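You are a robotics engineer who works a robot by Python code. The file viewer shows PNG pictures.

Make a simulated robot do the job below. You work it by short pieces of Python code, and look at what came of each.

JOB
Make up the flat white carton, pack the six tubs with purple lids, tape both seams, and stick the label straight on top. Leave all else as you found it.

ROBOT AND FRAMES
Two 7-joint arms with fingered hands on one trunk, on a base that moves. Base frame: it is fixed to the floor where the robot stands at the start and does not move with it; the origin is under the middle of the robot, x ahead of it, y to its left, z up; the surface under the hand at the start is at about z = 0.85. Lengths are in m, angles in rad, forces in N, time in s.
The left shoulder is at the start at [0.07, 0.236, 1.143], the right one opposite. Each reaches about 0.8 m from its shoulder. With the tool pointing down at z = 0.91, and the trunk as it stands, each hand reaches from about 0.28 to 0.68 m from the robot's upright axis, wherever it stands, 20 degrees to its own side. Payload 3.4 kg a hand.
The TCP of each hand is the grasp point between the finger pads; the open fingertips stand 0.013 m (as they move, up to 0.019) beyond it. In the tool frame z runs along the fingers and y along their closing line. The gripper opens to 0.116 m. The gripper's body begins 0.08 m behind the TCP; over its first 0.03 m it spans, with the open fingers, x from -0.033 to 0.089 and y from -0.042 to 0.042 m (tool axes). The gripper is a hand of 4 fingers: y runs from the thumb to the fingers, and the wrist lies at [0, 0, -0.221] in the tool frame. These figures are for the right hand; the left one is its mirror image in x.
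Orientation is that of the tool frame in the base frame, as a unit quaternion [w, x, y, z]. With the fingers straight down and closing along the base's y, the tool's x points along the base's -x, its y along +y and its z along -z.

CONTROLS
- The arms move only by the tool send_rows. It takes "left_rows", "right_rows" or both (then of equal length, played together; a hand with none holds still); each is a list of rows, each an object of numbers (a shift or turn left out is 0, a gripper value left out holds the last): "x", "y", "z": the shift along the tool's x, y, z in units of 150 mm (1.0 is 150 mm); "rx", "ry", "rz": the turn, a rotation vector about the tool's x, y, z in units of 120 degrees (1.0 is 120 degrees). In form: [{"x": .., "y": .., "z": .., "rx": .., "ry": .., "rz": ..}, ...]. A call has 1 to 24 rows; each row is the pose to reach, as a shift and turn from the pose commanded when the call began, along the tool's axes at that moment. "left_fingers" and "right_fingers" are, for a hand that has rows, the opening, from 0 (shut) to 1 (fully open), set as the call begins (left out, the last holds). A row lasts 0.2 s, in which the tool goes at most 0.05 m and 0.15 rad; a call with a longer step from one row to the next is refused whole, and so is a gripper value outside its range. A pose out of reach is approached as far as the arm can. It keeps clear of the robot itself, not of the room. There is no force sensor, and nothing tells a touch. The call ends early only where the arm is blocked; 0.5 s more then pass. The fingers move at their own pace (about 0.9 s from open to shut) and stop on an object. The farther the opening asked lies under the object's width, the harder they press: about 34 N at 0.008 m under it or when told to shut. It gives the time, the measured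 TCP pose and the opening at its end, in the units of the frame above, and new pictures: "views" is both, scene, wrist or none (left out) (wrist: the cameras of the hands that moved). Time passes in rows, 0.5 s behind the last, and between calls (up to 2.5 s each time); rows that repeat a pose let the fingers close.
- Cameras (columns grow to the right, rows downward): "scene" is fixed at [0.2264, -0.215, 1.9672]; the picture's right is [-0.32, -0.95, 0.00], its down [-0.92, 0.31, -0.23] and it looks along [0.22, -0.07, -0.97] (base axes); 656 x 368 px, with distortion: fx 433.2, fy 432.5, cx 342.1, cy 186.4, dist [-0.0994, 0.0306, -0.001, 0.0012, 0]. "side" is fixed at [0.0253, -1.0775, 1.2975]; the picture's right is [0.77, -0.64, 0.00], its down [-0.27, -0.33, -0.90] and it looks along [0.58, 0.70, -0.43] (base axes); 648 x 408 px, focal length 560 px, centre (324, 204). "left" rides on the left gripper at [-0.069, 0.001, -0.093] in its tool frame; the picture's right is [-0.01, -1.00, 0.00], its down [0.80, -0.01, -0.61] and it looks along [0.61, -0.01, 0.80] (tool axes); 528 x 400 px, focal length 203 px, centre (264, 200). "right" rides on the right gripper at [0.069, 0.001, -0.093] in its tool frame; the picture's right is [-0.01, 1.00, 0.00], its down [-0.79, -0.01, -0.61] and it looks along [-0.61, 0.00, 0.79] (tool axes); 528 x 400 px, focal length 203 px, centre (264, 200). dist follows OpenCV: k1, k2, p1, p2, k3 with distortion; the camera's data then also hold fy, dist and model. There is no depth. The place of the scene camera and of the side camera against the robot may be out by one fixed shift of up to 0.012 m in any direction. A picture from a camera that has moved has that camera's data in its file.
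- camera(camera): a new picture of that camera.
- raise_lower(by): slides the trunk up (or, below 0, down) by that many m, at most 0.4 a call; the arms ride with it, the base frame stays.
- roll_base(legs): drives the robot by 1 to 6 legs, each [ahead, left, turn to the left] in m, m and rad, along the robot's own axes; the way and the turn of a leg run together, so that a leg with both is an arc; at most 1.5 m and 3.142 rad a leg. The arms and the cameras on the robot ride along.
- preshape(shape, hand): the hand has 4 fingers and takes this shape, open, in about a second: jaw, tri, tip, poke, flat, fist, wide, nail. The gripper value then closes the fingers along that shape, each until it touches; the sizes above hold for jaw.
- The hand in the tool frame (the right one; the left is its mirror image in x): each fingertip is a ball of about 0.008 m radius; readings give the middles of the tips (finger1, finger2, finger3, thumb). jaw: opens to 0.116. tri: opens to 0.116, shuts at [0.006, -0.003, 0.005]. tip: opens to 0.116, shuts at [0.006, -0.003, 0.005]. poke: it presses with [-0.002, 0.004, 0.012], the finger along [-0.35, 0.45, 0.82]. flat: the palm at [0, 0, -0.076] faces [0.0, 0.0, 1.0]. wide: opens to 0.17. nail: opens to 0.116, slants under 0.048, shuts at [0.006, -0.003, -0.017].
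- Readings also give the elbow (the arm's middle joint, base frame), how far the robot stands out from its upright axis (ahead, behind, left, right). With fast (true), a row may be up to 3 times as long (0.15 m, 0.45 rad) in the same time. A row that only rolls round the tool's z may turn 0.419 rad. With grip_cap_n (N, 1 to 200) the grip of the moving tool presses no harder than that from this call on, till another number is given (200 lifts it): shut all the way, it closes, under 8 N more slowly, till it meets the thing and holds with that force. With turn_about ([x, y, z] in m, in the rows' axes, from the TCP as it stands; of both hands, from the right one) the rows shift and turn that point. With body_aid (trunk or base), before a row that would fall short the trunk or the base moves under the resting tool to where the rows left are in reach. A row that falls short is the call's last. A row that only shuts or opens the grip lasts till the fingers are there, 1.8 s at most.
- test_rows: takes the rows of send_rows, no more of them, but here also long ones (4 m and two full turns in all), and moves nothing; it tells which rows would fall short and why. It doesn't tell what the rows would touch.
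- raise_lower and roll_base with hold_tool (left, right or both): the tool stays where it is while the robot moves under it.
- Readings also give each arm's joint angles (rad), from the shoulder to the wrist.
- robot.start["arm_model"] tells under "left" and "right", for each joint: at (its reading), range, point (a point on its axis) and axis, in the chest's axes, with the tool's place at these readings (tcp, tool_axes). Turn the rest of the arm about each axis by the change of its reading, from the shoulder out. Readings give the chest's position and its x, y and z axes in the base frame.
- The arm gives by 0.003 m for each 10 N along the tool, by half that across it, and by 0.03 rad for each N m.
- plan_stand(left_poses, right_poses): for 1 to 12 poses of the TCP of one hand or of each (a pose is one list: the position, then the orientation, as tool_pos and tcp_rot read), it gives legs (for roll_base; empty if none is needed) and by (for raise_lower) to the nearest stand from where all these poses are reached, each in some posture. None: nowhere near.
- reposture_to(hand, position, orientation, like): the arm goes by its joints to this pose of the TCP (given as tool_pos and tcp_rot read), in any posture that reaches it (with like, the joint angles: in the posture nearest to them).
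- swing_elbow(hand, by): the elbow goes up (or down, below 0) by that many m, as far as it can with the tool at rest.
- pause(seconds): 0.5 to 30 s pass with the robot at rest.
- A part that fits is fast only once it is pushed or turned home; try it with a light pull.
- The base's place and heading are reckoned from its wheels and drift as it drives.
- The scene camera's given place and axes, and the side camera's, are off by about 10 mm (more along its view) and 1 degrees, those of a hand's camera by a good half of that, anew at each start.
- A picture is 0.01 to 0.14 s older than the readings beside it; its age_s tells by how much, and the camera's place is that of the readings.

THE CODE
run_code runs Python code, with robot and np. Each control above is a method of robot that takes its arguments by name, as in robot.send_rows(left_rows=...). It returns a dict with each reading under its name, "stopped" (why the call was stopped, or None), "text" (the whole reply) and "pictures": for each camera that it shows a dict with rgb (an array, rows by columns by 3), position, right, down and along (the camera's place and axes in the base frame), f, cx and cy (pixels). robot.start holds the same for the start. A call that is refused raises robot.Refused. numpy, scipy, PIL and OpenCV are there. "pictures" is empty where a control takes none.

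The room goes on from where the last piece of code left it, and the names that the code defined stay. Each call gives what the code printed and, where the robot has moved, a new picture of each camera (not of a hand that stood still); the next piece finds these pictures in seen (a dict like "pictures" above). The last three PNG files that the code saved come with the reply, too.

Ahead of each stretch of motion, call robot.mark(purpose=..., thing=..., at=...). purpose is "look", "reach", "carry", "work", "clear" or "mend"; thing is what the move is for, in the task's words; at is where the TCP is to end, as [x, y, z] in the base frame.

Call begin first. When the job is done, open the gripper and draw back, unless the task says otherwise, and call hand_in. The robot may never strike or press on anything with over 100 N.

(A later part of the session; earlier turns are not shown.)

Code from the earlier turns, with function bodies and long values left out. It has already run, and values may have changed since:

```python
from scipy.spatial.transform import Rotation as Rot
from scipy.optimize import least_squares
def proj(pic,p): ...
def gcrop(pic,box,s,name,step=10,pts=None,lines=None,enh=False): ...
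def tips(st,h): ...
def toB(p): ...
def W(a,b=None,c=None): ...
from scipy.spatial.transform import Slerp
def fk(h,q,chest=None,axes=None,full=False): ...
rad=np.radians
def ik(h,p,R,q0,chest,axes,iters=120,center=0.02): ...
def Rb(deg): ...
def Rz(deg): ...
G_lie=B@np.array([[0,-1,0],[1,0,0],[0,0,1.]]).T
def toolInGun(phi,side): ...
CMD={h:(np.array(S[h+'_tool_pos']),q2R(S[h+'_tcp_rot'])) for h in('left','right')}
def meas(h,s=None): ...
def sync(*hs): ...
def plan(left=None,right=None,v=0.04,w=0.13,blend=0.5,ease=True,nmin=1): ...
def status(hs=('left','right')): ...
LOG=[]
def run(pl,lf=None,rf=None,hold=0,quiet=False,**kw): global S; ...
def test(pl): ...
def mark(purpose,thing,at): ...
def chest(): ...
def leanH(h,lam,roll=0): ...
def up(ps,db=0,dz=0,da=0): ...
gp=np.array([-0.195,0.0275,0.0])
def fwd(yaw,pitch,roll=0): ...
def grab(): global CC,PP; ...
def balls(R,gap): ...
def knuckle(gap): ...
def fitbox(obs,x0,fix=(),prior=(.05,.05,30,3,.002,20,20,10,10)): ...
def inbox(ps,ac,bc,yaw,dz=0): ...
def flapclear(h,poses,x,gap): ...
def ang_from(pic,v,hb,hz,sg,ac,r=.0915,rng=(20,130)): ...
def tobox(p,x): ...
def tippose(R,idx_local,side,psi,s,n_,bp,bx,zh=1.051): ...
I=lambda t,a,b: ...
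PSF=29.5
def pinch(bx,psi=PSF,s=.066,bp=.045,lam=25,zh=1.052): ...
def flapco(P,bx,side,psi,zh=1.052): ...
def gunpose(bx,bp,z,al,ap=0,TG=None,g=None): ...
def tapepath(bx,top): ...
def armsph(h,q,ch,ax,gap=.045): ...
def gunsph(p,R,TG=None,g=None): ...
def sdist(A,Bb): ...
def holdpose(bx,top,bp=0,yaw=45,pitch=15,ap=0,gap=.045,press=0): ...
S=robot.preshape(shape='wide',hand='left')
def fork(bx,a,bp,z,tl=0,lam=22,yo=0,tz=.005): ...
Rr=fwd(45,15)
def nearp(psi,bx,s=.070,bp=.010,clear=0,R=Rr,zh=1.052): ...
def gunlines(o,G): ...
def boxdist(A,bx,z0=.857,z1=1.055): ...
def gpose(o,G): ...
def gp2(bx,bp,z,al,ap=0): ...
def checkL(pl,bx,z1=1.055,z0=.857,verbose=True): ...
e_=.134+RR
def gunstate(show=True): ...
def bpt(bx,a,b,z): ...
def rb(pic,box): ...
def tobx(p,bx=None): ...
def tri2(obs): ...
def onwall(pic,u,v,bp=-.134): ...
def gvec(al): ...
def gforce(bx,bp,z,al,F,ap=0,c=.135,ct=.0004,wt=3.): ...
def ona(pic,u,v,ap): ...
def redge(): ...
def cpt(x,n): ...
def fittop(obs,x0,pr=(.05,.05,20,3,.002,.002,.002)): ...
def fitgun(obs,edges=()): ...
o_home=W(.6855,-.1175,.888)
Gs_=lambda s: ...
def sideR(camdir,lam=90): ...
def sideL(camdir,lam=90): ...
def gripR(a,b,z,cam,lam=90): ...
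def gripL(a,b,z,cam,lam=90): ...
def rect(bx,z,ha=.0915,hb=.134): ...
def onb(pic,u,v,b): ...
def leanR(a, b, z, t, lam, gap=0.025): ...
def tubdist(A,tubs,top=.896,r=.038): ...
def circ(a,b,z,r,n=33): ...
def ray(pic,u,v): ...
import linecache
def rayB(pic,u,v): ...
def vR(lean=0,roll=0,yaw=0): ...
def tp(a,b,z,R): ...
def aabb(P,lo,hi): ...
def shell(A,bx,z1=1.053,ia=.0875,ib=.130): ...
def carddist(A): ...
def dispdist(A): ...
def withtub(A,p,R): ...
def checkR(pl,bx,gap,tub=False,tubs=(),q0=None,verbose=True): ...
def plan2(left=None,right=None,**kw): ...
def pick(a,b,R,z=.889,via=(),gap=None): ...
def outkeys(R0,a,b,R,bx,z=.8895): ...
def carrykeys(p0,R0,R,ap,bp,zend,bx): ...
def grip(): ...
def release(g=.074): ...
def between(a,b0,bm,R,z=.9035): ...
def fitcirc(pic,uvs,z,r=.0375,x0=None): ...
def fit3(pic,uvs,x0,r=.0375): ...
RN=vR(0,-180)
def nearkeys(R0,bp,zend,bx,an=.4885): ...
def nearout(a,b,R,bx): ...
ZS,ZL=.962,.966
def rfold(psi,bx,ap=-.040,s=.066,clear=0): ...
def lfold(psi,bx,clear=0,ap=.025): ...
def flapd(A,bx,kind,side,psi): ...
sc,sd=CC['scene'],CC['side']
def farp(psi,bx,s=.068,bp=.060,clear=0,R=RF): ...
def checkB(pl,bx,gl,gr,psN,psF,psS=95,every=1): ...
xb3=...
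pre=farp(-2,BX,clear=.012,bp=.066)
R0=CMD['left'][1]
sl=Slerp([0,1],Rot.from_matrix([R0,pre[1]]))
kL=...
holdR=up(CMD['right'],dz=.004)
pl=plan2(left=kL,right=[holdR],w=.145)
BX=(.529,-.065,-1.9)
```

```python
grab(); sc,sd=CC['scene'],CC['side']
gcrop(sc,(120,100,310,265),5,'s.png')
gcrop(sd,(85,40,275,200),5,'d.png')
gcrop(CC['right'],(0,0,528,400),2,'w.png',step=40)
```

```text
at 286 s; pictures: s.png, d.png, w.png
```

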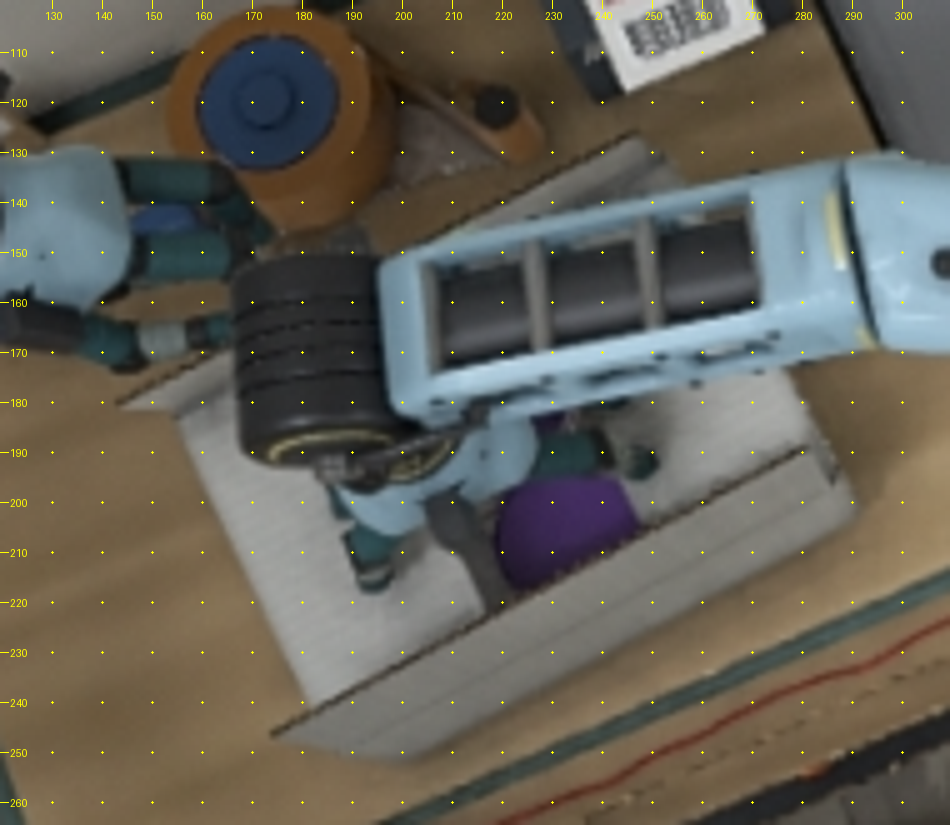

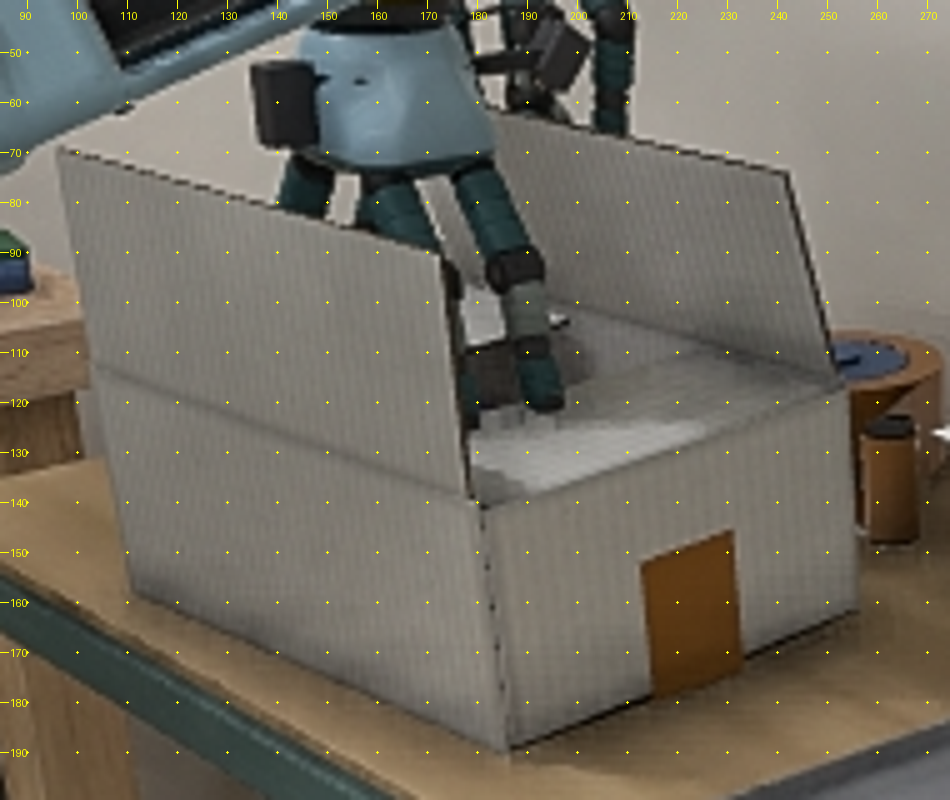

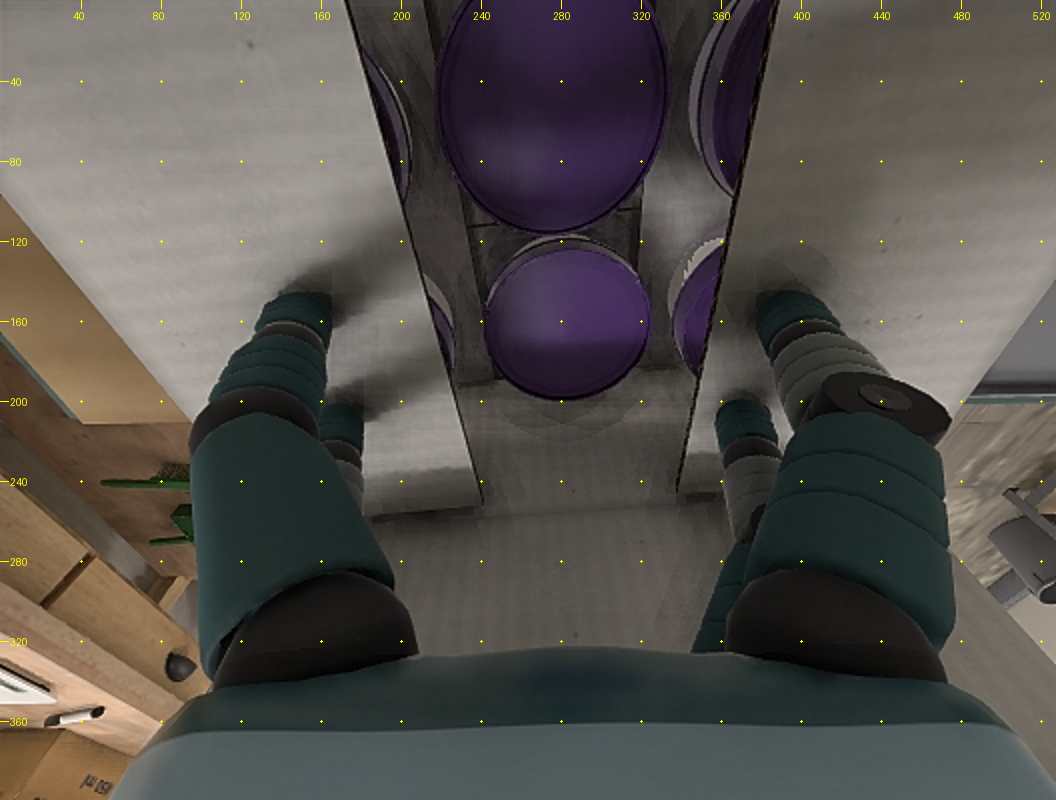

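```python
def boxpt2(x,name):
    "x: ac,bc,yaw,tilt(+ = top toward far),zh,psiN,psiF"
    ac,bc,yaw,tl,zh,pn,pf=x; k,sa,sb=name[0],(-1 if name[1]=='N' else 1),(-1 if name[2]=='R' else 1)
    if k=='h': p=np.array([sa*.0905,sb*.133,0])
    elif k=='w': p=np.array([sa*.0915,sb*.134,-.103])
    elif k=='t':
        ps=rad(pn if sa<0 else pf); p=np.array([sa*.0895-sa*.090*np.sin(ps),sb*.128,.090*np.cos(ps)])
    return W(ac,bc,zh-.105)+Rz(yaw)@Rb(tl)@W(p+[0,0,.105])
def fitbox2(obs,x0,pr=(.05,.05,30,10,.003,40,40)):
    x0=np.array(x0,float)
    f=lambda x:np.r_[np.concatenate([(proj(p,boxpt2(x,n))[0]-[u,v])/.7 for p,n,u,v in obs]),(x-x0)/np.array(pr)]
    s=least_squares(f,x0,x_scale=np.array(pr),loss='soft_l1'); print(np.round(s.x,4),np.round(s.fun[:2*len(obs)]*.7,1)); return s.x
def draw2(x):
    L=[[boxpt2(x,k+c) for c in('NR','FR','FL','NL','NR')] for k in'hw']+[[boxpt2(x,n) for n in('h'+a+'R','t'+a+'R','t'+a+'L','h'+a+'L')] for a in'NF']
    return L+[[boxpt2(x,'h'+c),boxpt2(x,'w'+c)] for c in('NR','FR','FL','NL')]
x2=fitbox2([(sc,'tFR',246,126),(sc,'tFL',143,180.5),(sc,'tNR',280.5,189),(sc,'tNL',174,246.5),(sd,'tNR',172.5,90.5),(sd,'tFR',242,74),(sd,'tNL',96,69),(sd,'wNR',186.5,189),(sd,'wFR',256.5,161.5),(sd,'wNL',111,157.5),(sd,'hNR',180,139.5),(sd,'hFR',253.5,115),(sd,'hNL',103,112),(sc,'wNR',291,202.5),(sc,'wNL',201,251.5)],[.51,-.065,5,-2,.966,0,10])
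T=tips(S,'left'); print(np.round([toB(t) for t in T],4)); print(np.round([toB(t) for t in tips(S,'right')],4))
for n in('hFR','hFL','tFR','tFL','hNR','hNL','wFR','wNR'): print(n,np.round(toB(boxpt2(x2,n)),4))
```

```text
[ 0.5112 -0.0698  4.9747 -2.266   0.9658  0.1077 10.5742] [ 1.1 -0.  -0.7 -0.1  0.3  0.7 -0.8  0.3  0.6  0.2 -0.2 -0.3  0.1 -0.2  0.6  1.7  0.2  0.4 -0.3 -0.6  0.6  0.1 -0.5  0.4 -0.5 -0.6  0.7 -0.6 -2.5  0.2]
[[ 0.6231  0.0084  1.0232]
 [ 0.586   0.0084  1.0305]
 [ 0.5865 -0.012   1.0394]
 [ 0.6243 -0.0125  1.0355]]
[[ 0.5114 -0.1269  0.9686]
 [ 0.4732 -0.1253  0.9681]
 [ 0.4748  0.006   0.9681]
 [ 0.5119  0.0061  0.968 ]]
hFR [ 0.6087 -0.1948  0.9693]
hFL [0.5856 0.0702 0.9693]
tFR [ 0.5873 -0.1916  1.057 ]
tFL [0.5651 0.0634 1.057 ]
hNR [ 0.4285 -0.2105  0.9621]
hNL [0.4054 0.0545 0.9621]
wFR [ 0.6138 -0.1954  0.8664]
wNR [ 0.4316 -0.2112  0.8591]
at 286 s; pictures: none, as the robot has not moved
```

```python
p,R=meas('right')
box=[p+R@[x,y,z] for x,y,z in((.089,-.014,-.08),(.089,-.014,-.11),(.06,-.014,-.11),(.06,-.014,-.08),(.089,-.014,-.08))]
e0,e1=boxpt2(x2,'tFR'),boxpt2(x2,'tFL'); f=(-.06-toB(e0)[1])/(toB(e1)[1]-toB(e0)[1]); e=e0+(e1-e0)*f
print('flap tip at camera b, in tool frame',np.round(R.T@(e-p),4))
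gcrop(sd,(160,25,230,85),14,'d.png',step=5,lines=[box,[e0,e1]],pts=[e,CC['right']['position']])
for u,v in((195,43),(202.5,48),(198,58),(190,55),(186.5,52)):
    q=W(onb(sd,u,v,-.074)); print(np.round(R.T@(q-p),4))
```

```text
flap tip at camera b, in tool frame [ 0.0828 -0.0005 -0.0844]
[ 0.0683  0.0135 -0.1303]
[ 0.0852  0.0134 -0.1186]
[ 0.0728  0.0135 -0.0998]
[ 0.0544  0.0136 -0.1079]
[ 0.0469  0.0137 -0.1147]
at 286 s; pictures: d.png
```

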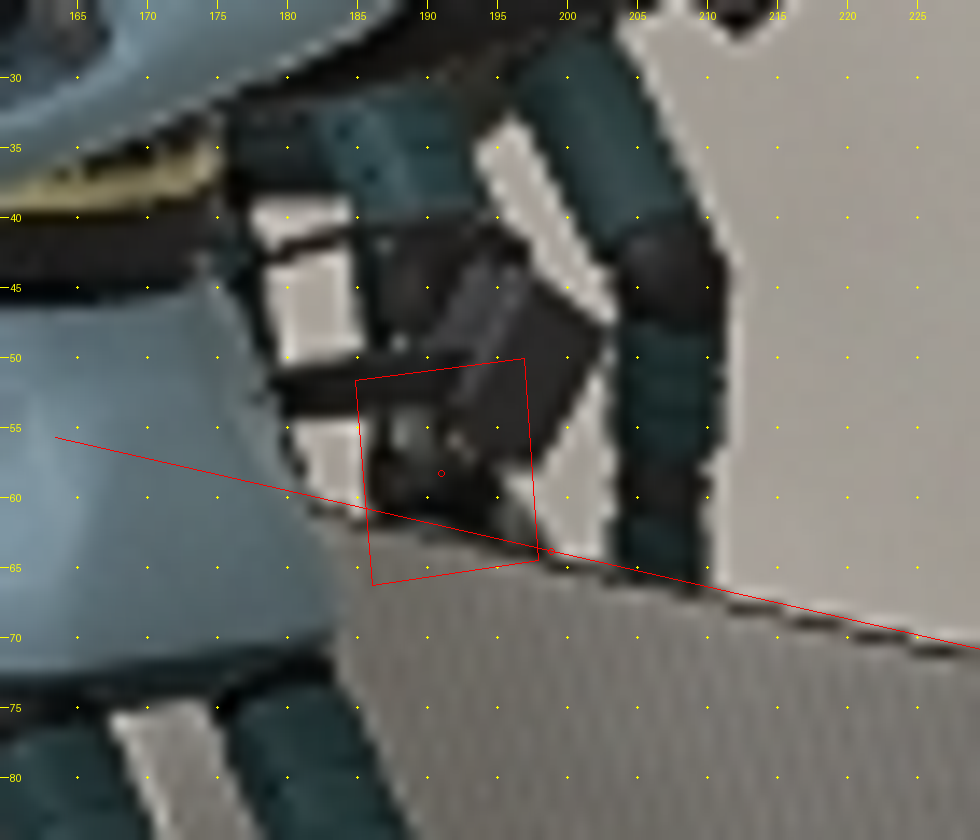

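```python
ks=sorted([k for k in linecache.cache if k.startswith('code') and k[4:].isdigit()],key=lambda k:int(k[4:]))
hit=[k for k in ks if int(k[4:])<120 and any(w in ''.join(linecache.getlines(k)) for w in('pinch(','holdpose(','nearp(')) and 'run(' in ''.join(linecache.getlines(k))]
print(hit)
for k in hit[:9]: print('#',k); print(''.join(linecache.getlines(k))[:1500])
```

```text
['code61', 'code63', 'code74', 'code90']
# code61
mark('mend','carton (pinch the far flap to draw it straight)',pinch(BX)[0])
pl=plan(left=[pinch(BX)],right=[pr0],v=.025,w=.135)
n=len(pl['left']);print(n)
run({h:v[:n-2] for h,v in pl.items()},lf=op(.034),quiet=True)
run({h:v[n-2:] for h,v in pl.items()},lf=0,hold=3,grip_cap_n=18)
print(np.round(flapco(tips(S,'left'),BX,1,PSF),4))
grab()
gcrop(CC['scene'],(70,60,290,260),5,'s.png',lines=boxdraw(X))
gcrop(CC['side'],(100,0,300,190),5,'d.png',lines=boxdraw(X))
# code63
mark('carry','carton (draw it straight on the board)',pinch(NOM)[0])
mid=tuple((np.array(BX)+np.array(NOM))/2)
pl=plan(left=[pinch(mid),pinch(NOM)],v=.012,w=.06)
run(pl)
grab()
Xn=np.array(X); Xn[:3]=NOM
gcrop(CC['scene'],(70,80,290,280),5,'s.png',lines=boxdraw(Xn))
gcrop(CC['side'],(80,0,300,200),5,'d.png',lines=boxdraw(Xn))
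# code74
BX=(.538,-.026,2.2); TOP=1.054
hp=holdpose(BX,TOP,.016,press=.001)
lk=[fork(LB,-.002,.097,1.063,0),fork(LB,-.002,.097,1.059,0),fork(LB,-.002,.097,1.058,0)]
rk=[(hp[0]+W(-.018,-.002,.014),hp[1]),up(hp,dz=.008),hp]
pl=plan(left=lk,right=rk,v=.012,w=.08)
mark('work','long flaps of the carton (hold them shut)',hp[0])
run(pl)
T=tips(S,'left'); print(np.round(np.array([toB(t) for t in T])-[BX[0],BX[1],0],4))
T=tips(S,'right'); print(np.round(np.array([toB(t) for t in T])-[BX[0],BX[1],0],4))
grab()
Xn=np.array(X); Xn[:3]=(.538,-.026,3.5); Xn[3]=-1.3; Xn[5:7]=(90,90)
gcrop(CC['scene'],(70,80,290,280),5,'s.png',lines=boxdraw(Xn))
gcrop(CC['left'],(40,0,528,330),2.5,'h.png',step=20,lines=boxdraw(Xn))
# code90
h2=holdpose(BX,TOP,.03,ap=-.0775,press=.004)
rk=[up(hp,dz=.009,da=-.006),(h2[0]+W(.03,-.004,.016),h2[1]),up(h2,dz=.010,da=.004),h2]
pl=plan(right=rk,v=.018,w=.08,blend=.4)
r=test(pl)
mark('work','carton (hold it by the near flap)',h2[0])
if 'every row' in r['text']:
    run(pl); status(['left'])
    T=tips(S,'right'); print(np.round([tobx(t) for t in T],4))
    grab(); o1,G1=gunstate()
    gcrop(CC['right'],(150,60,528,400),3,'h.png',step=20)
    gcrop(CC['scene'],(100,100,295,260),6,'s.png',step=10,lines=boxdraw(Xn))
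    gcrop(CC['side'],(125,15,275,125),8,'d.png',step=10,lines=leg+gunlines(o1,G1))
at 286 s; pictures: none, as the robot has not moved
```

```python
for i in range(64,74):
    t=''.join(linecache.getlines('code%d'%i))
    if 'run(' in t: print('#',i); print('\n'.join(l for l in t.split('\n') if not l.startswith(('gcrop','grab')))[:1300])
print(PSF,Rr is not None)
```

```text
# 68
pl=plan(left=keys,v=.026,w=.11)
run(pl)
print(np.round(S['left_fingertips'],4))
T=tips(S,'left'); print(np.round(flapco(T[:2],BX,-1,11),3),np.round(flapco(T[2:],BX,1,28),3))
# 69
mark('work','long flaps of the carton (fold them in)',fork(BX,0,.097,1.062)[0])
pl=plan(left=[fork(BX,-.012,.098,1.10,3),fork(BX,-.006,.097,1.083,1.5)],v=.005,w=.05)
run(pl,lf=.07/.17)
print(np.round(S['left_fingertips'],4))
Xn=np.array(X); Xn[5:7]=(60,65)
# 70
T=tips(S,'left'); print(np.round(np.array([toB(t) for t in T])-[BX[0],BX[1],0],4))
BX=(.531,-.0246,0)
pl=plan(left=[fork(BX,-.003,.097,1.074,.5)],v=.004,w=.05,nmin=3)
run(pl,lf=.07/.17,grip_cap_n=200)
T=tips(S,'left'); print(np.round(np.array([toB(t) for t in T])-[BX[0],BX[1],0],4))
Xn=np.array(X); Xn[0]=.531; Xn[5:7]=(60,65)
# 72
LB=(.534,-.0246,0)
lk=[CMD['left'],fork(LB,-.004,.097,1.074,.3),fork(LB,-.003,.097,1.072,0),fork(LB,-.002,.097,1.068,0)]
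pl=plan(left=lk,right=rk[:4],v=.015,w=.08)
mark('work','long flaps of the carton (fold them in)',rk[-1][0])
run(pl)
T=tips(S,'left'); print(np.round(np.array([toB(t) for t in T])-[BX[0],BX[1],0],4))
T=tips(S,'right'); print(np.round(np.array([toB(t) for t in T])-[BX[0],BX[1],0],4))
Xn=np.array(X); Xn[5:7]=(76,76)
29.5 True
at 286 s; pictures: none, as the robot has not moved
```

```python
def fingers(R,gap,n=12):
    ky,kz=knuckle(gap); o=[];r=[]
    for sx in(1,-1):
        for sy in(1,-1):
            for f in np.linspace(0,1,n): o.append([sx*.019,sy*((gap/2+.008)*(1-f)+ky*f),.005*(1-f)+kz*f]); r.append(.008+.0025*f)
            for f in np.linspace(0,1,8)[1:]: o.append([sx*.019,sy*(ky*(1-f)+.028*f),kz*(1-f)-.08*f]); r.append(.0105)
    return np.array(o)@R.T,np.array(r)
def touch(R,gap,side,psi,bx,s,bp,clear=0,zh=ZL):
    "hand pose whose fingers just touch the long flap; the leading low ball is s from the crease"
    t=rad(psi); d=W(-side*np.sin(t),0,np.cos(t)); n=W(side*np.cos(t),0,np.sin(t)); o,r=fingers(R,gap)
    ob=balls(R,gap); lead=ob[np.argmin(ob@W(side*.8,0,.6))]; base=W(side*.0895,bp,zh)+d*(s-lead@d)
    ss=o@d+s-lead@d; nn=o@n; ex=np.maximum(ss-.091,0); ok=ex<r+clear
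    k=np.max(.002+np.sqrt((r[ok]+clear)**2-ex[ok]**2)-nn[ok])
    return inbox((base+n*k,R),*bx)
RK=lambda tau:Rb(-tau)@leanH('left',30,180)
BX=(.511,-.070,5.0)
kL=[touch(RK(8),.008,1,8,BX,.070,.076,.002),touch(RK(38),.008,1,5,BX,.079,.076,.002)]+[touch(RK(38),.008,1,p,BX,s,.076,zh=.9645) for p,s in((15,.077),(27,.073),(42,.069))]
print([np.round(toB(p),3) for p,_ in [CMD['left']]+kL])
pl=plan(left=kL,v=.014,w=.13,blend=.3); n=len(pl['left'])
checkB(pl,BX,.008,.116,0,15)
r=test(pl)
```

```text
[array([ 0.605, -0.001,  1.033]), array([0.615, 0.015, 1.05 ]), array([0.627, 0.016, 1.057]), array([0.608, 0.015, 1.054]), array([0.591, 0.013, 1.047]), array([0.572, 0.012, 1.034])]
0 e 0.000 0.000 [ 1.4  0.8 -1.1  1.5 -1.3  1.6 -0.7] [ 1.9  0.1 -1.7  1.5 -1.3  1.4 -0.3] LR (0.027, 27, 15) Lfar (0.001, 17) Lnear (0.162, 25) Rfar (0.003, 15) Rnear (0.026, 14)
1 e 0.000 0.000 [ 1.4  0.9 -1.1  1.6 -1.4  1.5 -0.7] [ 1.9  0.1 -1.7  1.5 -1.3  1.4 -0.3] LR (0.034, 26, 15) Lfar (0.008, 17) Lnear (0.163, 14) Rfar (0.003, 15) Rnear (0.026, 14)
2 e 0.000 0.000 [ 1.4  0.9 -1.1  1.7 -1.5  1.4 -0.6] [ 1.9  0.1 -1.7  1.5 -1.3  1.4 -0.3] LR (0.038, 27, 15) Lfar (0.014, 21) Lnear (0.158, 14) Rfar (0.003, 15) Rnear (0.026, 14)
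3 e 0.000 0.000 [ 1.4  1.  -1.1  1.8 -1.5  1.3 -0.6] [ 1.9  0.1 -1.7  1.5 -1.3  1.4 -0.3] LR (0.036, 27, 15) Lfar (0.015, 22) Lnear (0.151, 14) Rfar (0.003, 15) Rnear (0.026, 14)
4 e 0.000 0.000 [ 1.4  1.  -1.1  1.9 -1.6  1.2 -0.6] [ 1.9  0.1 -1.7  1.5 -1.3  1.4 -0.3] LR (0.035, 28, 15) Lfar (0.017, 22) Lnear (0.144, 14) Rfar (0.003, 15) Rnear (0.026, 14)
5 e 0.000 0.000 [ 1.4  1.1 -1.1  2.  -1.7  1.2 -0.6] [ 1.9  0.1 -1.7  1.5 -1.3  1.4 -0.3] LR (0.033, 28, 15) Lfar (0.017, 41) Lnear (0.137, 14) Rfar (0.003, 15) Rnear (0.026, 14)
6 e 0.000 0.000 [ 1.3  1.1 -1.1  2.1 -1.9  1.1 -0.6] [ 1.9  0.1 -1.7  1.5 -1.3  1.4 -0.3] LR (0.03, 28, 15) Lfar (0.013, 41) Lnear (0.125, 13) Rfar (0.003, 15) Rnear (0.026, 14)
7 e 0.000 0.000 [ 1.3  1.1 -1.1  2.2 -1.9  1.1 -0.5] [ 1.9  0.1 -1.7  1.5 -1.3  1.4 -0.3] LR (0.026, 28, 15) Lfar (0.003, 25) Lnear (0.113, 13) Rfar (0.003, 15) Rnear (0.026, 14)
8 e 0.000 0.000 [ 1.3  1.2 -1.1  2.2 -1.9  1.1 -0.5] [ 1.9  0.1 -1.7  1.5 -1.3  1.4 -0.3] LR (0.024, 28, 15) Lfar (-0.006, 25) Lnear (0.101, 13) Rfar (0.003, 15) Rnear (0.026, 14)
9 e 0.000 0.000 [ 1.3  1.2 -1.1  2.3 -1.9  1.1 -0.5] [ 1.9  0.1 -1.7  1.5 -1.3  1.4 -0.3] LR (0.021, 28, 14) Lfar (-0.009, 19) Lnear (0.088, 13) Rfar (0.003, 15) Rnear (0.026, 14)
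10 e 0.000 0.000 [ 1.3  1.2 -1.1  2.3 -1.9  1.1 -0.4] [ 1.9  0.1 -1.7  1.5 -1.3  1.4 -0.3] LR (0.013, 28, 14) Lfar (0.001, 17) Lnear (0.075, 13) Rfar (0.003, 15) Rnear (0.026, 14)
11 e 0.000 0.000 [ 1.3  1.2 -1.1  2.3 -1.9  1.1 -0.4] [ 1.9  0.1 -1.7  1.5 -1.3  1.4 -0.3] LR (0.01, 27, 42) Lfar (-0.002, 34) Lnear (0.07, 13) Rfar (0.003, 15) Rnear (0.026, 14)
12 rows: every row is in reach
left fingertips at the last pose, as now bent (base frame): [[0.589, 0.079, 1.038], [0.558, 0.071, 1.017], [0.556, 0.051, 1.025], [0.585, 0.056, 1.048]]
at 286 s; pictures: scene, side
```

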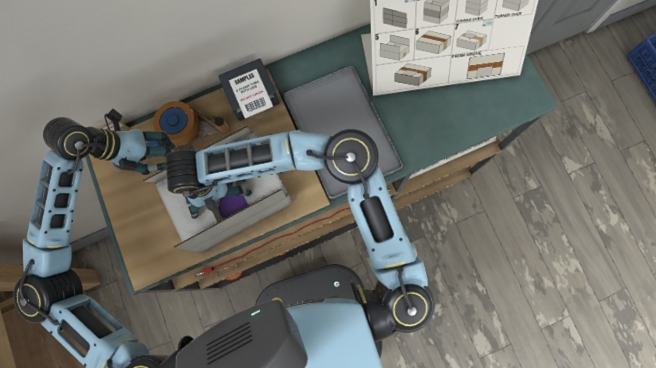

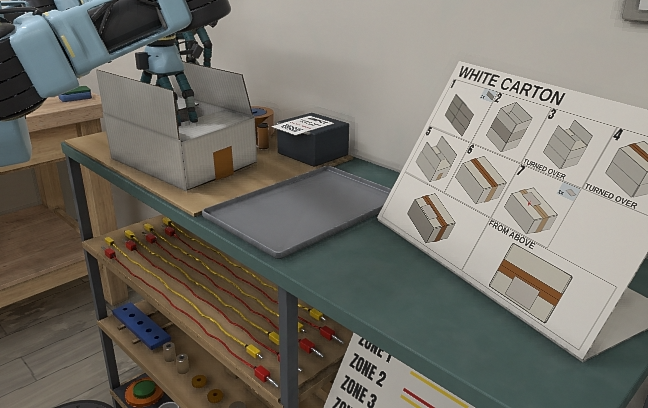

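```python
kL=[touch(RK(8),.008,1,9,BX,.070,.080,.002),touch(RK(38),.008,1,7,BX,.080,.082,.002)]+[touch(RK(38),.008,1,p,BX,s,.082,zh=.9645) for p,s in((15,.075),(26,.069),(40,.065))]
pl=plan(left=kL,v=.012,w=.13,blend=.3)
mark('work','far long flap',kL[-1][0])
run(pl); status(['right'])
grab(); sc,sd=CC['scene'],CC['side']
gcrop(sc,(120,100,310,265),5,'s.png',lines=draw2(x2))
gcrop(sd,(85,40,275,200),5,'d.png',lines=draw2(x2))
```

```text
12 rows
L B [0.5779 0.018  1.0346] err mm [ 1.3 -0.1  2.1] rot [-0.005  0.002  0.003] open 0.008 q [ 1.22  1.25 -1.05  2.32 -1.93  1.05 -0.45] elb [0.3  0.37 1.12]
t 288.8 stopped None chest [ 0.077  -0.0912  1.1487]
R B [ 0.4904 -0.0628  0.9718] err mm [-1.1 -0.   0.1] rot [ 0.002  0.002 -0.008] open 0.1155 q [ 1.87  0.06 -1.74  1.52 -1.26  1.44 -0.25] elb [ 0.39 -0.35  1.23]
t 288.8 stopped None chest [ 0.077  -0.0912  1.1487]
at 289 s; pictures: scene, left, side, s.png, d.png
```

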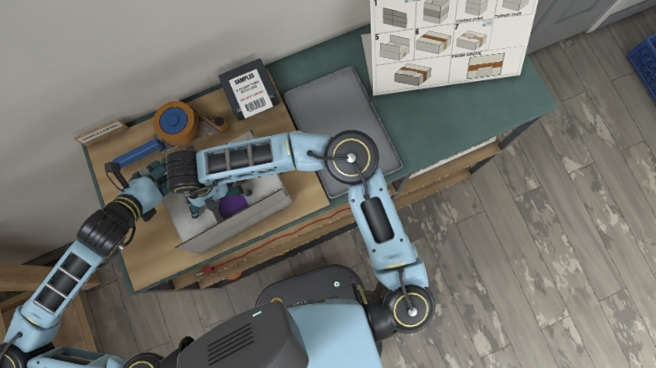

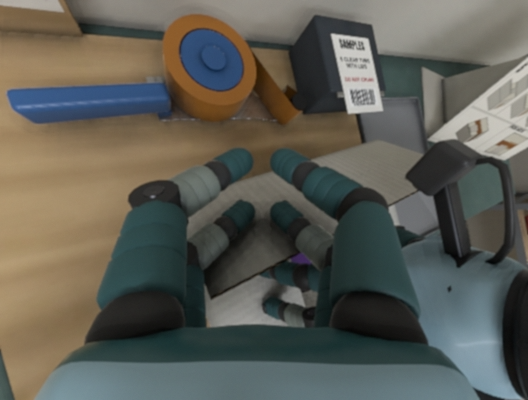

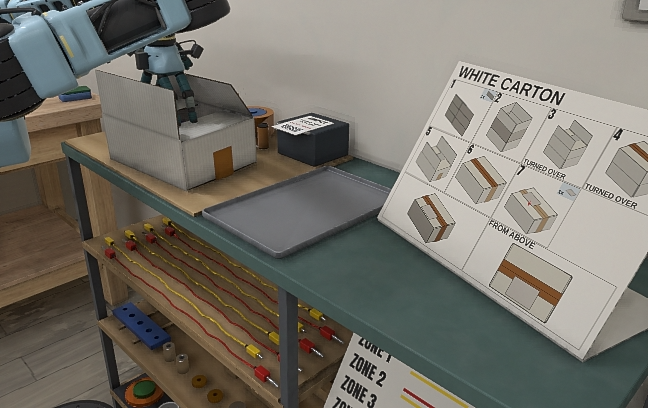

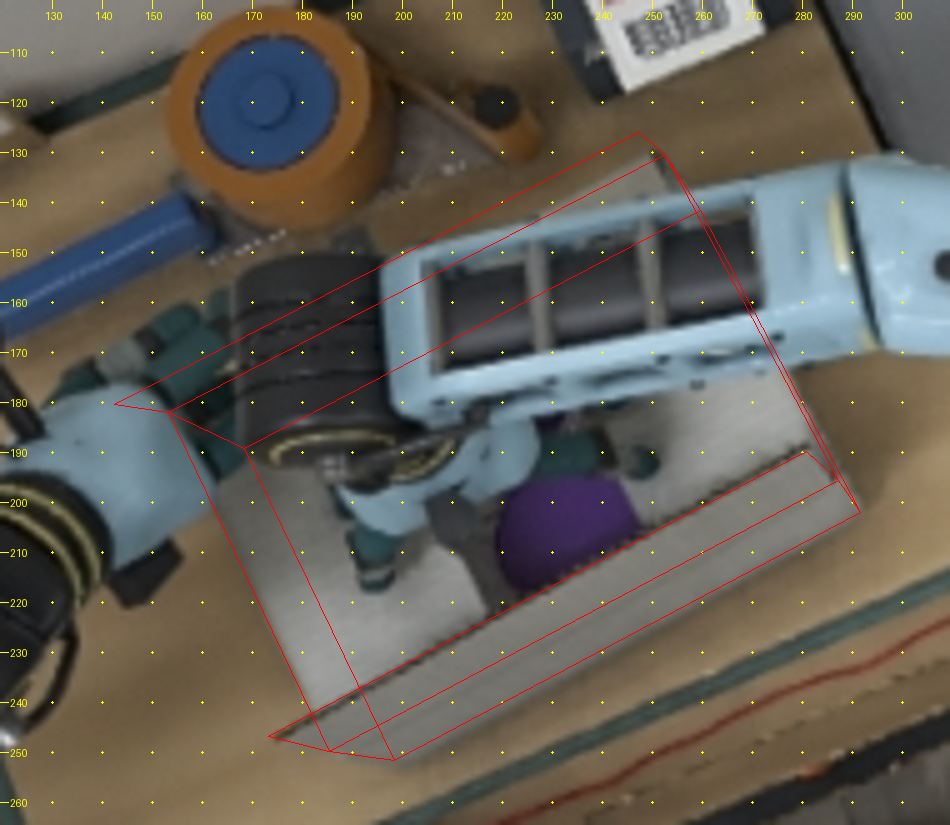

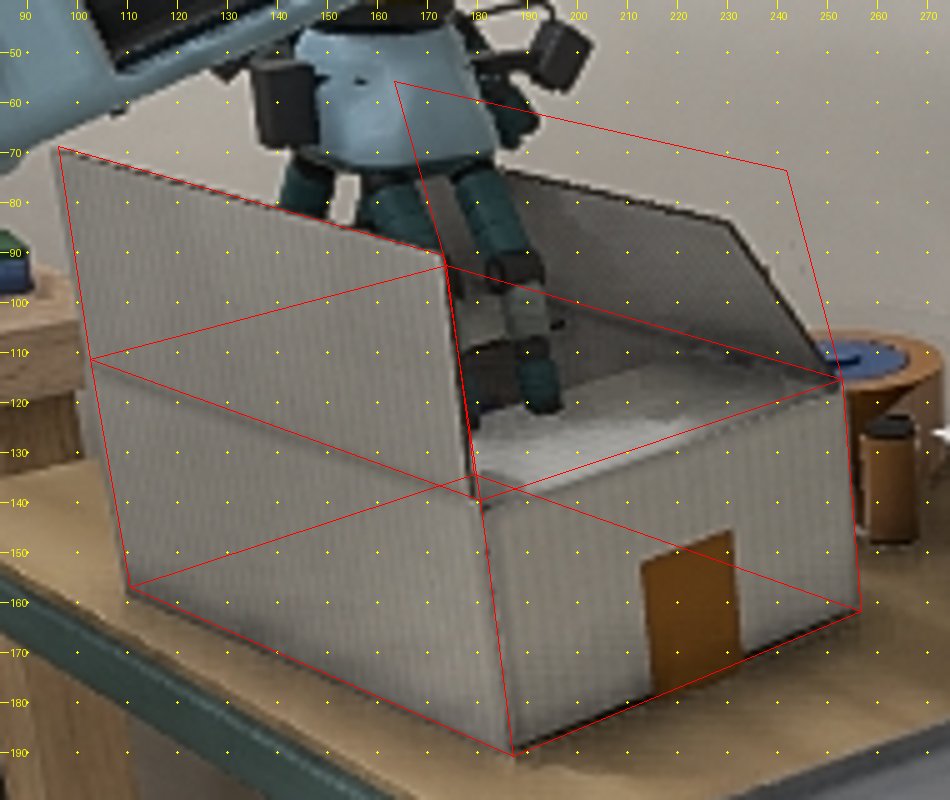

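```python
ch,ax=chest(); top=.968
def tapeposes(bx,top):
    return [('start',*gp2(bx,-e_+.022,top-.043,108)),('mid',*gp2(bx,-e_+.02,top+.014,102)),('t0',*gp2(bx,-.106,top+.007,96)),('t1',*gforce(bx,-.02,top+.013,84,(-.5,8.5))),('t1b',*gforce(bx,.02,top+.013,73,(-.5,8))),('t2',*gforce(bx,.06,top+.013,60,(-.5,7))),('t3',*gforce(bx,.115,top+.013,40,(-.5,5.5))),('past',*gp2(bx,.155,top-.015,28)),('lw',*gforce(bx,e_,top-.045,28,(6.5,0))),('cut',*gforce(bx,e_,top-.045,66,(4,0)))]
def simq(h,poses,q0,ch,ax,n=6):
    q=np.array(q0,float); p0,R0=fk(h,q,ch,ax); out=[]
    for name,p,R in poses:
        sl=Slerp([0,1],Rot.from_matrix([R0,R]))
        for s in np.linspace(0,1,n+1)[1:]: q,e,el=ik(h,p0+(p-p0)*s,sl(s).as_matrix(),q,ch,ax,iters=60)
        out.append((name,e,q.copy(),el)); p0,R0=p,R
    return out
for dz in(-.09,-.045,0,.10):
  for bx in[(.54,-.065,0),(.54,-.04,0),(.56,-.055,0)]:
    c2=ch+[0,0,dz]
    o=simq('left',[('pre',*gp2(bx,0,1.1,70))]+tapeposes(bx,top),[1.42,0.76,-1.53,1.06,-1.13,1.17,0.39],c2,ax)
    r=simq('right',[('up',W(.45,-.12,1.08),fwd(25,50)),('n0',*nearp(0,bx,zh=ZL)),('n45',*nearp(45,bx,zh=ZL)),('hold',*holdpose(bx,top,.016)),('h2',*holdpose(bx,top,.03,ap=-.0775))],S['right_joint angles'],c2,ax)
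    print(dz,bx,'L',[(n,round(e,3)) for n,e,_,_ in o if e>.002],'J4max %.2f J2min %.2f'%(max(x[2][3] for x in o),min(x[2][1] for x in o)),'R',[(n,round(e,3)) for n,e,_,_ in r if e>.002],np.round(r[1][2],2),np.round(r[-1][2],2),np.round(toB(r[-1][3]),2))
```

```text
-0.09 (0.54, -0.065, 0) L [] J4max 2.49 J2min -0.38 R [('n0', np.float64(0.03))] [ 1.9   0.62 -1.5   2.51 -2.45  1.01 -0.11] [ 1.15  0.56 -1.29  2.49 -2.84  1.11 -0.5 ] [ 0.34 -0.48  0.97]
-0.09 (0.54, -0.04, 0) L [] J4max 2.47 J2min -0.28 R [('n0', np.float64(0.015))] [ 1.9   0.52 -1.52  2.51 -2.53  1.09 -0.03] [ 1.47  0.49 -1.52  2.43 -2.86  1.09 -0.22] [ 0.36 -0.46  1.03]
-0.09 (0.56, -0.055, 0) L [] J4max 2.43 J2min -0.34 R [('n0', np.float64(0.011))] [ 1.77  0.62 -1.46  2.51 -2.54  1.04 -0.17] [ 1.2   0.53 -1.31  2.4  -2.83  1.06 -0.49] [ 0.34 -0.47  0.98]
-0.045 (0.54, -0.065, 0) L [('cut', np.float64(0.016))] J4max 2.51 J2min -0.39 R [('n0', np.float64(0.039)), ('h2', np.float64(0.019))] [ 1.72  0.58 -1.59  2.51 -2.71  1.04 -0.1 ] [ 0.51  0.45 -0.93  2.46 -2.86  1.06 -1.06] [ 0.22 -0.41  0.86]
-0.045 (0.54, -0.04, 0) L [('cut', np.float64(0.01))] J4max 2.51 J2min -0.29 R [('n0', np.float64(0.022)), ('h2', np.float64(0.025))] [ 1.77  0.48 -1.63  2.51 -2.76  1.13  0.01] [ 1.02  0.52 -1.28  2.4  -2.86  1.06 -0.6 ] [ 0.31 -0.44  0.94]
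-0.045 (0.56, -0.055, 0) L [] J4max 2.51 J2min -0.34 R [('n0', np.float64(0.018)), ('h2', np.float64(0.016))] [ 1.58  0.6  -1.52  2.51 -2.76  1.06 -0.19] [ 0.6   0.43 -0.98  2.38 -2.86  1.03 -1.01] [ 0.24 -0.41  0.87]
0 (0.54, -0.065, 0) L [('t2', np.float64(0.018)), ('t3', np.float64(0.007)), ('cut', np.float64(0.032))] J4max 2.51 J2min -0.40 R [('n0', np.float64(0.039)), ('n45', np.float64(0.004)), ('h2', np.float64(0.012))] [ 0.87  0.54 -1.17  2.51 -2.86  1.12 -0.72] [-0.5  -0.4  -0.59  2.41 -2.86  1.1  -2.41] [ 0.05 -0.24  0.9 ]
0 (0.54, -0.04, 0) L [('t2', np.float64(0.019)), ('cut', np.float64(0.025))] J4max 2.51 J2min -0.32 R [('n0', np.float64(0.028)), ('n45', np.float64(0.018)), ('h2', np.float64(0.02))] [ 1.94  0.42 -1.88  2.51 -2.86  1.1   0.24] [-0.5  -0.4  -0.63  2.35 -2.86  1.03 -2.41] [ 0.04 -0.2   0.92]
0 (0.56, -0.055, 0) L [('t2', np.float64(0.004)), ('cut', np.float64(0.014))] J4max 2.51 J2min -0.36 R [('n0', np.float64(0.02)), ('n45', np.float64(0.002)), ('h2', np.float64(0.013))] [ 0.81  0.53 -1.12  2.51 -2.86  1.12 -0.78] [-0.31 -0.31 -0.58  2.33 -2.86  1.07 -2.22] [ 0.09 -0.28  0.88]
0.1 (0.54, -0.065, 0) L [('t1b', np.float64(0.013)), ('t2', np.float64(0.049)), ('t3', np.float64(0.009)), ('cut', np.float64(0.039))] J4max 2.51 J2min -0.40 R [('n0', np.float64(0.054)), ('n45', np.float64(0.077)), ('hold', np.float64(0.121)), ('h2', np.float64(0.105))] [ 2.52 -0.4  -2.23  2.51 -2.86  1.36  1.28] [ 2.22 -0.4  -2.33  2.28 -2.86  1.35  1.09] [ 0.32 -0.23  1.41]
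0.1 (0.54, -0.04, 0) L [('t1b', np.float64(0.025)), ('t2', np.float64(0.049)), ('cut', np.float64(0.031))] J4max 2.51 J2min -0.39 R [('n0', np.float64(0.047)), ('n45', np.float64(0.069)), ('hold', np.float64(0.115)), ('h2', np.float64(0.1))] [ 2.5  -0.4  -2.21  2.47 -2.86  1.34  1.24] [ 2.18 -0.4  -2.3   2.21 -2.86  1.31  1.04] [ 0.32 -0.23  1.4 ]
0.1 (0.56, -0.055, 0) L [('t1b', np.float64(0.003)), ('t2', np.float64(0.032)), ('cut', np.float64(0.019))] J4max 2.51 J2min -0.40 R [] [-0.59 -0.22 -0.61  2.43 -2.84  0.93 -2.36] [-0.25  0.04 -0.66  2.14 -2.83  0.66 -2.  ] [ 0.08 -0.32  0.98]
at 289 s; pictures: none, as the robot has not moved
```

```python
NOM=(.542,-.030,0); c2=ch+[0,0,-.09]
o=simq('left',[('now',*CMD['left']),('flat',*touch(RK(0),.008,1,90,BX,.06,.06)),('drag',*touch(RK(0),.008,1,90,NOM,.06,.06))],S['left_joint angles'],c2,ax)
for x in o: print('L',x[0],round(x[1],3),np.round(x[2],2),np.round(toB(x[3]),2))
def nearp2(psi,bx,s,bp=.025,clear=0,yaw=45,pitch=15): return touch(fwd(yaw,pitch),.045,-1,psi,bx,s,bp,clear)
for p0,y0 in((15,45),(30,45),(40,45),(35,35)):
    r=simq('right',[('now',*CMD['right']),('up',W(.485,-.06,1.085),RN),('mid',W(.44,-.03,1.09),fwd(y0,60)),('n0',*nearp2(0,NOM,.076,clear=.012,yaw=y0,pitch=p0)),('n45',*nearp2(45,NOM,.07,pitch=(p0+15)/2)),('hold',*holdpose(NOM,top,.016)),('h2',*holdpose(NOM,top,.03,ap=-.0775))],S['right_joint angles'],c2,ax)
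    for x in r[(0 if p0==15 else 3):]: print(p0,'R',x[0],round(x[1],3),np.round(x[2],2),np.round(toB(x[3]),2))
o=simq('left',[('gun',o_home+G_lie@gp-.005*(G_lie@toolInGun(30,1))[:,2],G_lie@toolInGun(30,1)),('pre',*gp2(NOM,0,1.1,70))]+tapeposes(NOM,top),[1.42,0.76,-1.53,1.06,-1.13,1.17,0.39],c2,ax)
for x in o: print('L',x[0],round(x[1],3),np.round(x[2],2),np.round(toB(x[3]),2))
```

```text
L now 0.0 [ 1.44  1.16 -0.98  2.22 -1.71  1.25 -0.5 ] [0.32 0.36 1.06]
L flat 0.0 [ 1.51  0.94 -1.12  1.83 -1.26  1.5  -0.45] [0.37 0.32 1.06]
L drag 0.0 [ 1.58  0.93 -1.22  1.62 -1.18  1.54 -0.72] [0.37 0.32 1.07]
15 R now 0.0 [ 2.02  0.05 -1.66  1.4  -1.12  1.59 -0.33] [ 0.37 -0.34  1.18]
15 R up 0.0 [ 2.23 -0.04 -1.61  1.13 -0.93  1.78 -0.44] [ 0.34 -0.32  1.23]
15 R mid 0.0 [ 2.23  0.3  -1.44  1.83 -1.23  1.3  -0.8 ] [ 0.33 -0.41  1.23]
15 R n0 0.002 [ 2.    0.42 -1.55  2.51 -2.54  1.14  0.1 ] [ 0.35 -0.44  1.17]
15 R n45 0.0 [ 1.84  0.48 -1.61  2.37 -2.67  0.98 -0.04] [ 0.36 -0.46  1.13]
15 R hold 0.0 [ 1.54  0.52 -1.57  2.18 -2.8   0.81 -0.26] [ 0.36 -0.47  1.05]
15 R h2 0.001 [ 1.57  0.45 -1.59  2.39 -2.86  1.08 -0.13] [ 0.37 -0.45  1.06]
30 R n0 0.0 [ 2.18  0.42 -1.51  2.37 -2.02  1.02 -0.12] [ 0.33 -0.44  1.21]
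30 R n45 0.0 [ 1.95  0.46 -1.6   2.31 -2.39  0.94 -0.14] [ 0.35 -0.45  1.15]
30 R hold 0.0 [ 1.57  0.52 -1.59  2.18 -2.8   0.81 -0.24] [ 0.36 -0.47  1.06]
30 R h2 0.001 [ 1.57  0.45 -1.59  2.39 -2.86  1.08 -0.13] [ 0.37 -0.45  1.06]
40 R n0 0.0 [ 2.21  0.37 -1.46  2.25 -1.72  1.06 -0.3 ] [ 0.32 -0.43  1.22]
40 R n45 0.0 [ 2.    0.45 -1.58  2.26 -2.21  0.93 -0.24] [ 0.35 -0.45  1.17]
40 R hold 0.0 [ 1.57  0.52 -1.59  2.18 -2.8   0.81 -0.24] [ 0.36 -0.47  1.06]
40 R h2 0.001 [ 1.57  0.45 -1.59  2.39 -2.86  1.08 -0.13] [ 0.37 -0.45  1.06]
35 R n0 0.0 [ 2.3   0.29 -1.51  2.28 -1.85  1.15 -0.  ] [ 0.32 -0.4   1.24]
35 R n45 0.0 [ 2.03  0.45 -1.63  2.28 -2.3   0.9  -0.15] [ 0.34 -0.45  1.17]
35 R hold 0.0 [ 1.59  0.52 -1.61  2.18 -2.81  0.8  -0.21] [ 0.36 -0.47  1.06]
35 R h2 0.001 [ 1.57  0.45 -1.59  2.39 -2.86  1.08 -0.13] [ 0.37 -0.45  1.06]
L gun 0.0 [ 1.58  0.64 -1.49  0.85 -1.13  1.49  0.3 ] [0.42 0.25 1.06]
L pre 0.0 [ 2.43  0.78 -1.33  1.84 -1.65  1.62 -0.18] [0.32 0.3  1.23]
L start 0.0 [ 2.37 -0.24 -1.74  1.42 -1.77  1.67 -0.1 ] [0.34 0.03 1.24]
L mid 0.0 [ 2.47 -0.13 -1.68  1.4  -1.71  1.65 -0.15] [0.33 0.06 1.27]
L t0 0.0 [ 2.48  0.06 -1.67  1.63 -1.71  1.61 -0.03] [0.34 0.11 1.27]
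L t1 0.0 [ 2.45  0.62 -1.6   2.08 -1.76  1.56  0.04] [0.33 0.26 1.24]
L t1b 0.0 [ 2.35  0.98 -1.48  2.26 -1.77  1.51 -0.02] [0.31 0.34 1.18]
L t2 0.0 [ 2.18  1.41 -1.33  2.37 -1.72  1.35 -0.16] [0.25 0.4  1.11]
L t3 0.0 [ 2.    1.95 -1.34  2.33 -1.41  0.94 -0.53] [0.12 0.41 1.03]
L past 0.0 [ 1.97  2.18 -1.58  2.2  -1.03  0.73 -0.93] [0.07 0.39 1.01]
L lw 0.0 [ 1.91  2.24 -1.69  2.25 -0.87  0.57 -1.06] [0.05 0.38 1.01]
L cut 0.0 [ 1.47  1.85 -0.82  2.45 -1.61  0.96 -0.36] [0.14 0.41 1.08]
at 289 s; pictures: none, as the robot has not moved
```

```python
mark('work','carton flaps (held while the trunk goes down)',CMD['left'][0])
b4={h:meas(h) for h in('left','right')}
S=robot.raise_lower(by=-0.09,hold_tool='both'); LOG.append(S); print(S['text'][:400]); status()
for h in b4: print(h,np.round(toB(meas(h)[0]-b4[h][0])*1000,1))
sync()
old=dict(CC); grab(); sc,sd=CC['scene'],CC['side']
print(np.round(toB(sc['position']-old['scene']['position']),4),np.round(toB(sd['position']-old['side']['position']),4))
gcrop(sc,(90,80,320,280),4,'s.png',lines=draw2(x2)+gunlines(o_home,G_lie))
gcrop(sd,(70,0,290,200),4.5,'d.png',lines=draw2(x2))
```

```text
time_s: 291.0
left_tool_pos: [0.5737, 0.0734, 1.0345]
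left_tcp_rot: [0.335, -0.001, 0.917, -0.218]
left_opening: 0.0075
left_shape: wide
left_fingertips: [[-0.0185, 0.0128, 0.0054], [0.0188, 0.0137, 0.005], [0.0187, -0.0129, 0.0045], [-0.019, -0.0115, 0.0051]]
left_joint angles: [1.454, 1.161, -0.979, 2.222, -1.703, 1.257, -0.485]
left_elbow: [0.2844, 0.3937, 1.0573]
right_tool_pos: [0.4951, -0.01
L B [0.5781 0.0181 1.0345] err mm [1.5 0.  2. ] rot [-0.006  0.002  0.   ] open 0.0075 q [ 1.45  1.16 -0.98  2.22 -1.7   1.26 -0.48] elb [0.32 0.36 1.06]
R B [ 0.4914 -0.0618  0.9729] err mm [-0.1  1.   1.2] rot [ 0.002  0.002 -0.008] open 0.1154 q [ 2.    0.05 -1.63  1.41 -1.14  1.61 -0.3 ] elb [ 0.37 -0.34  1.17]
t 291.0 stopped None chest [ 0.0777 -0.0896  1.0575]
left [ 0.2  0.1 -0.1]
right [1.  1.  1.1]
[0. 0. 0.] [0. 0. 0.]
at 291 s; pictures: scene, side, s.png, d.png
```

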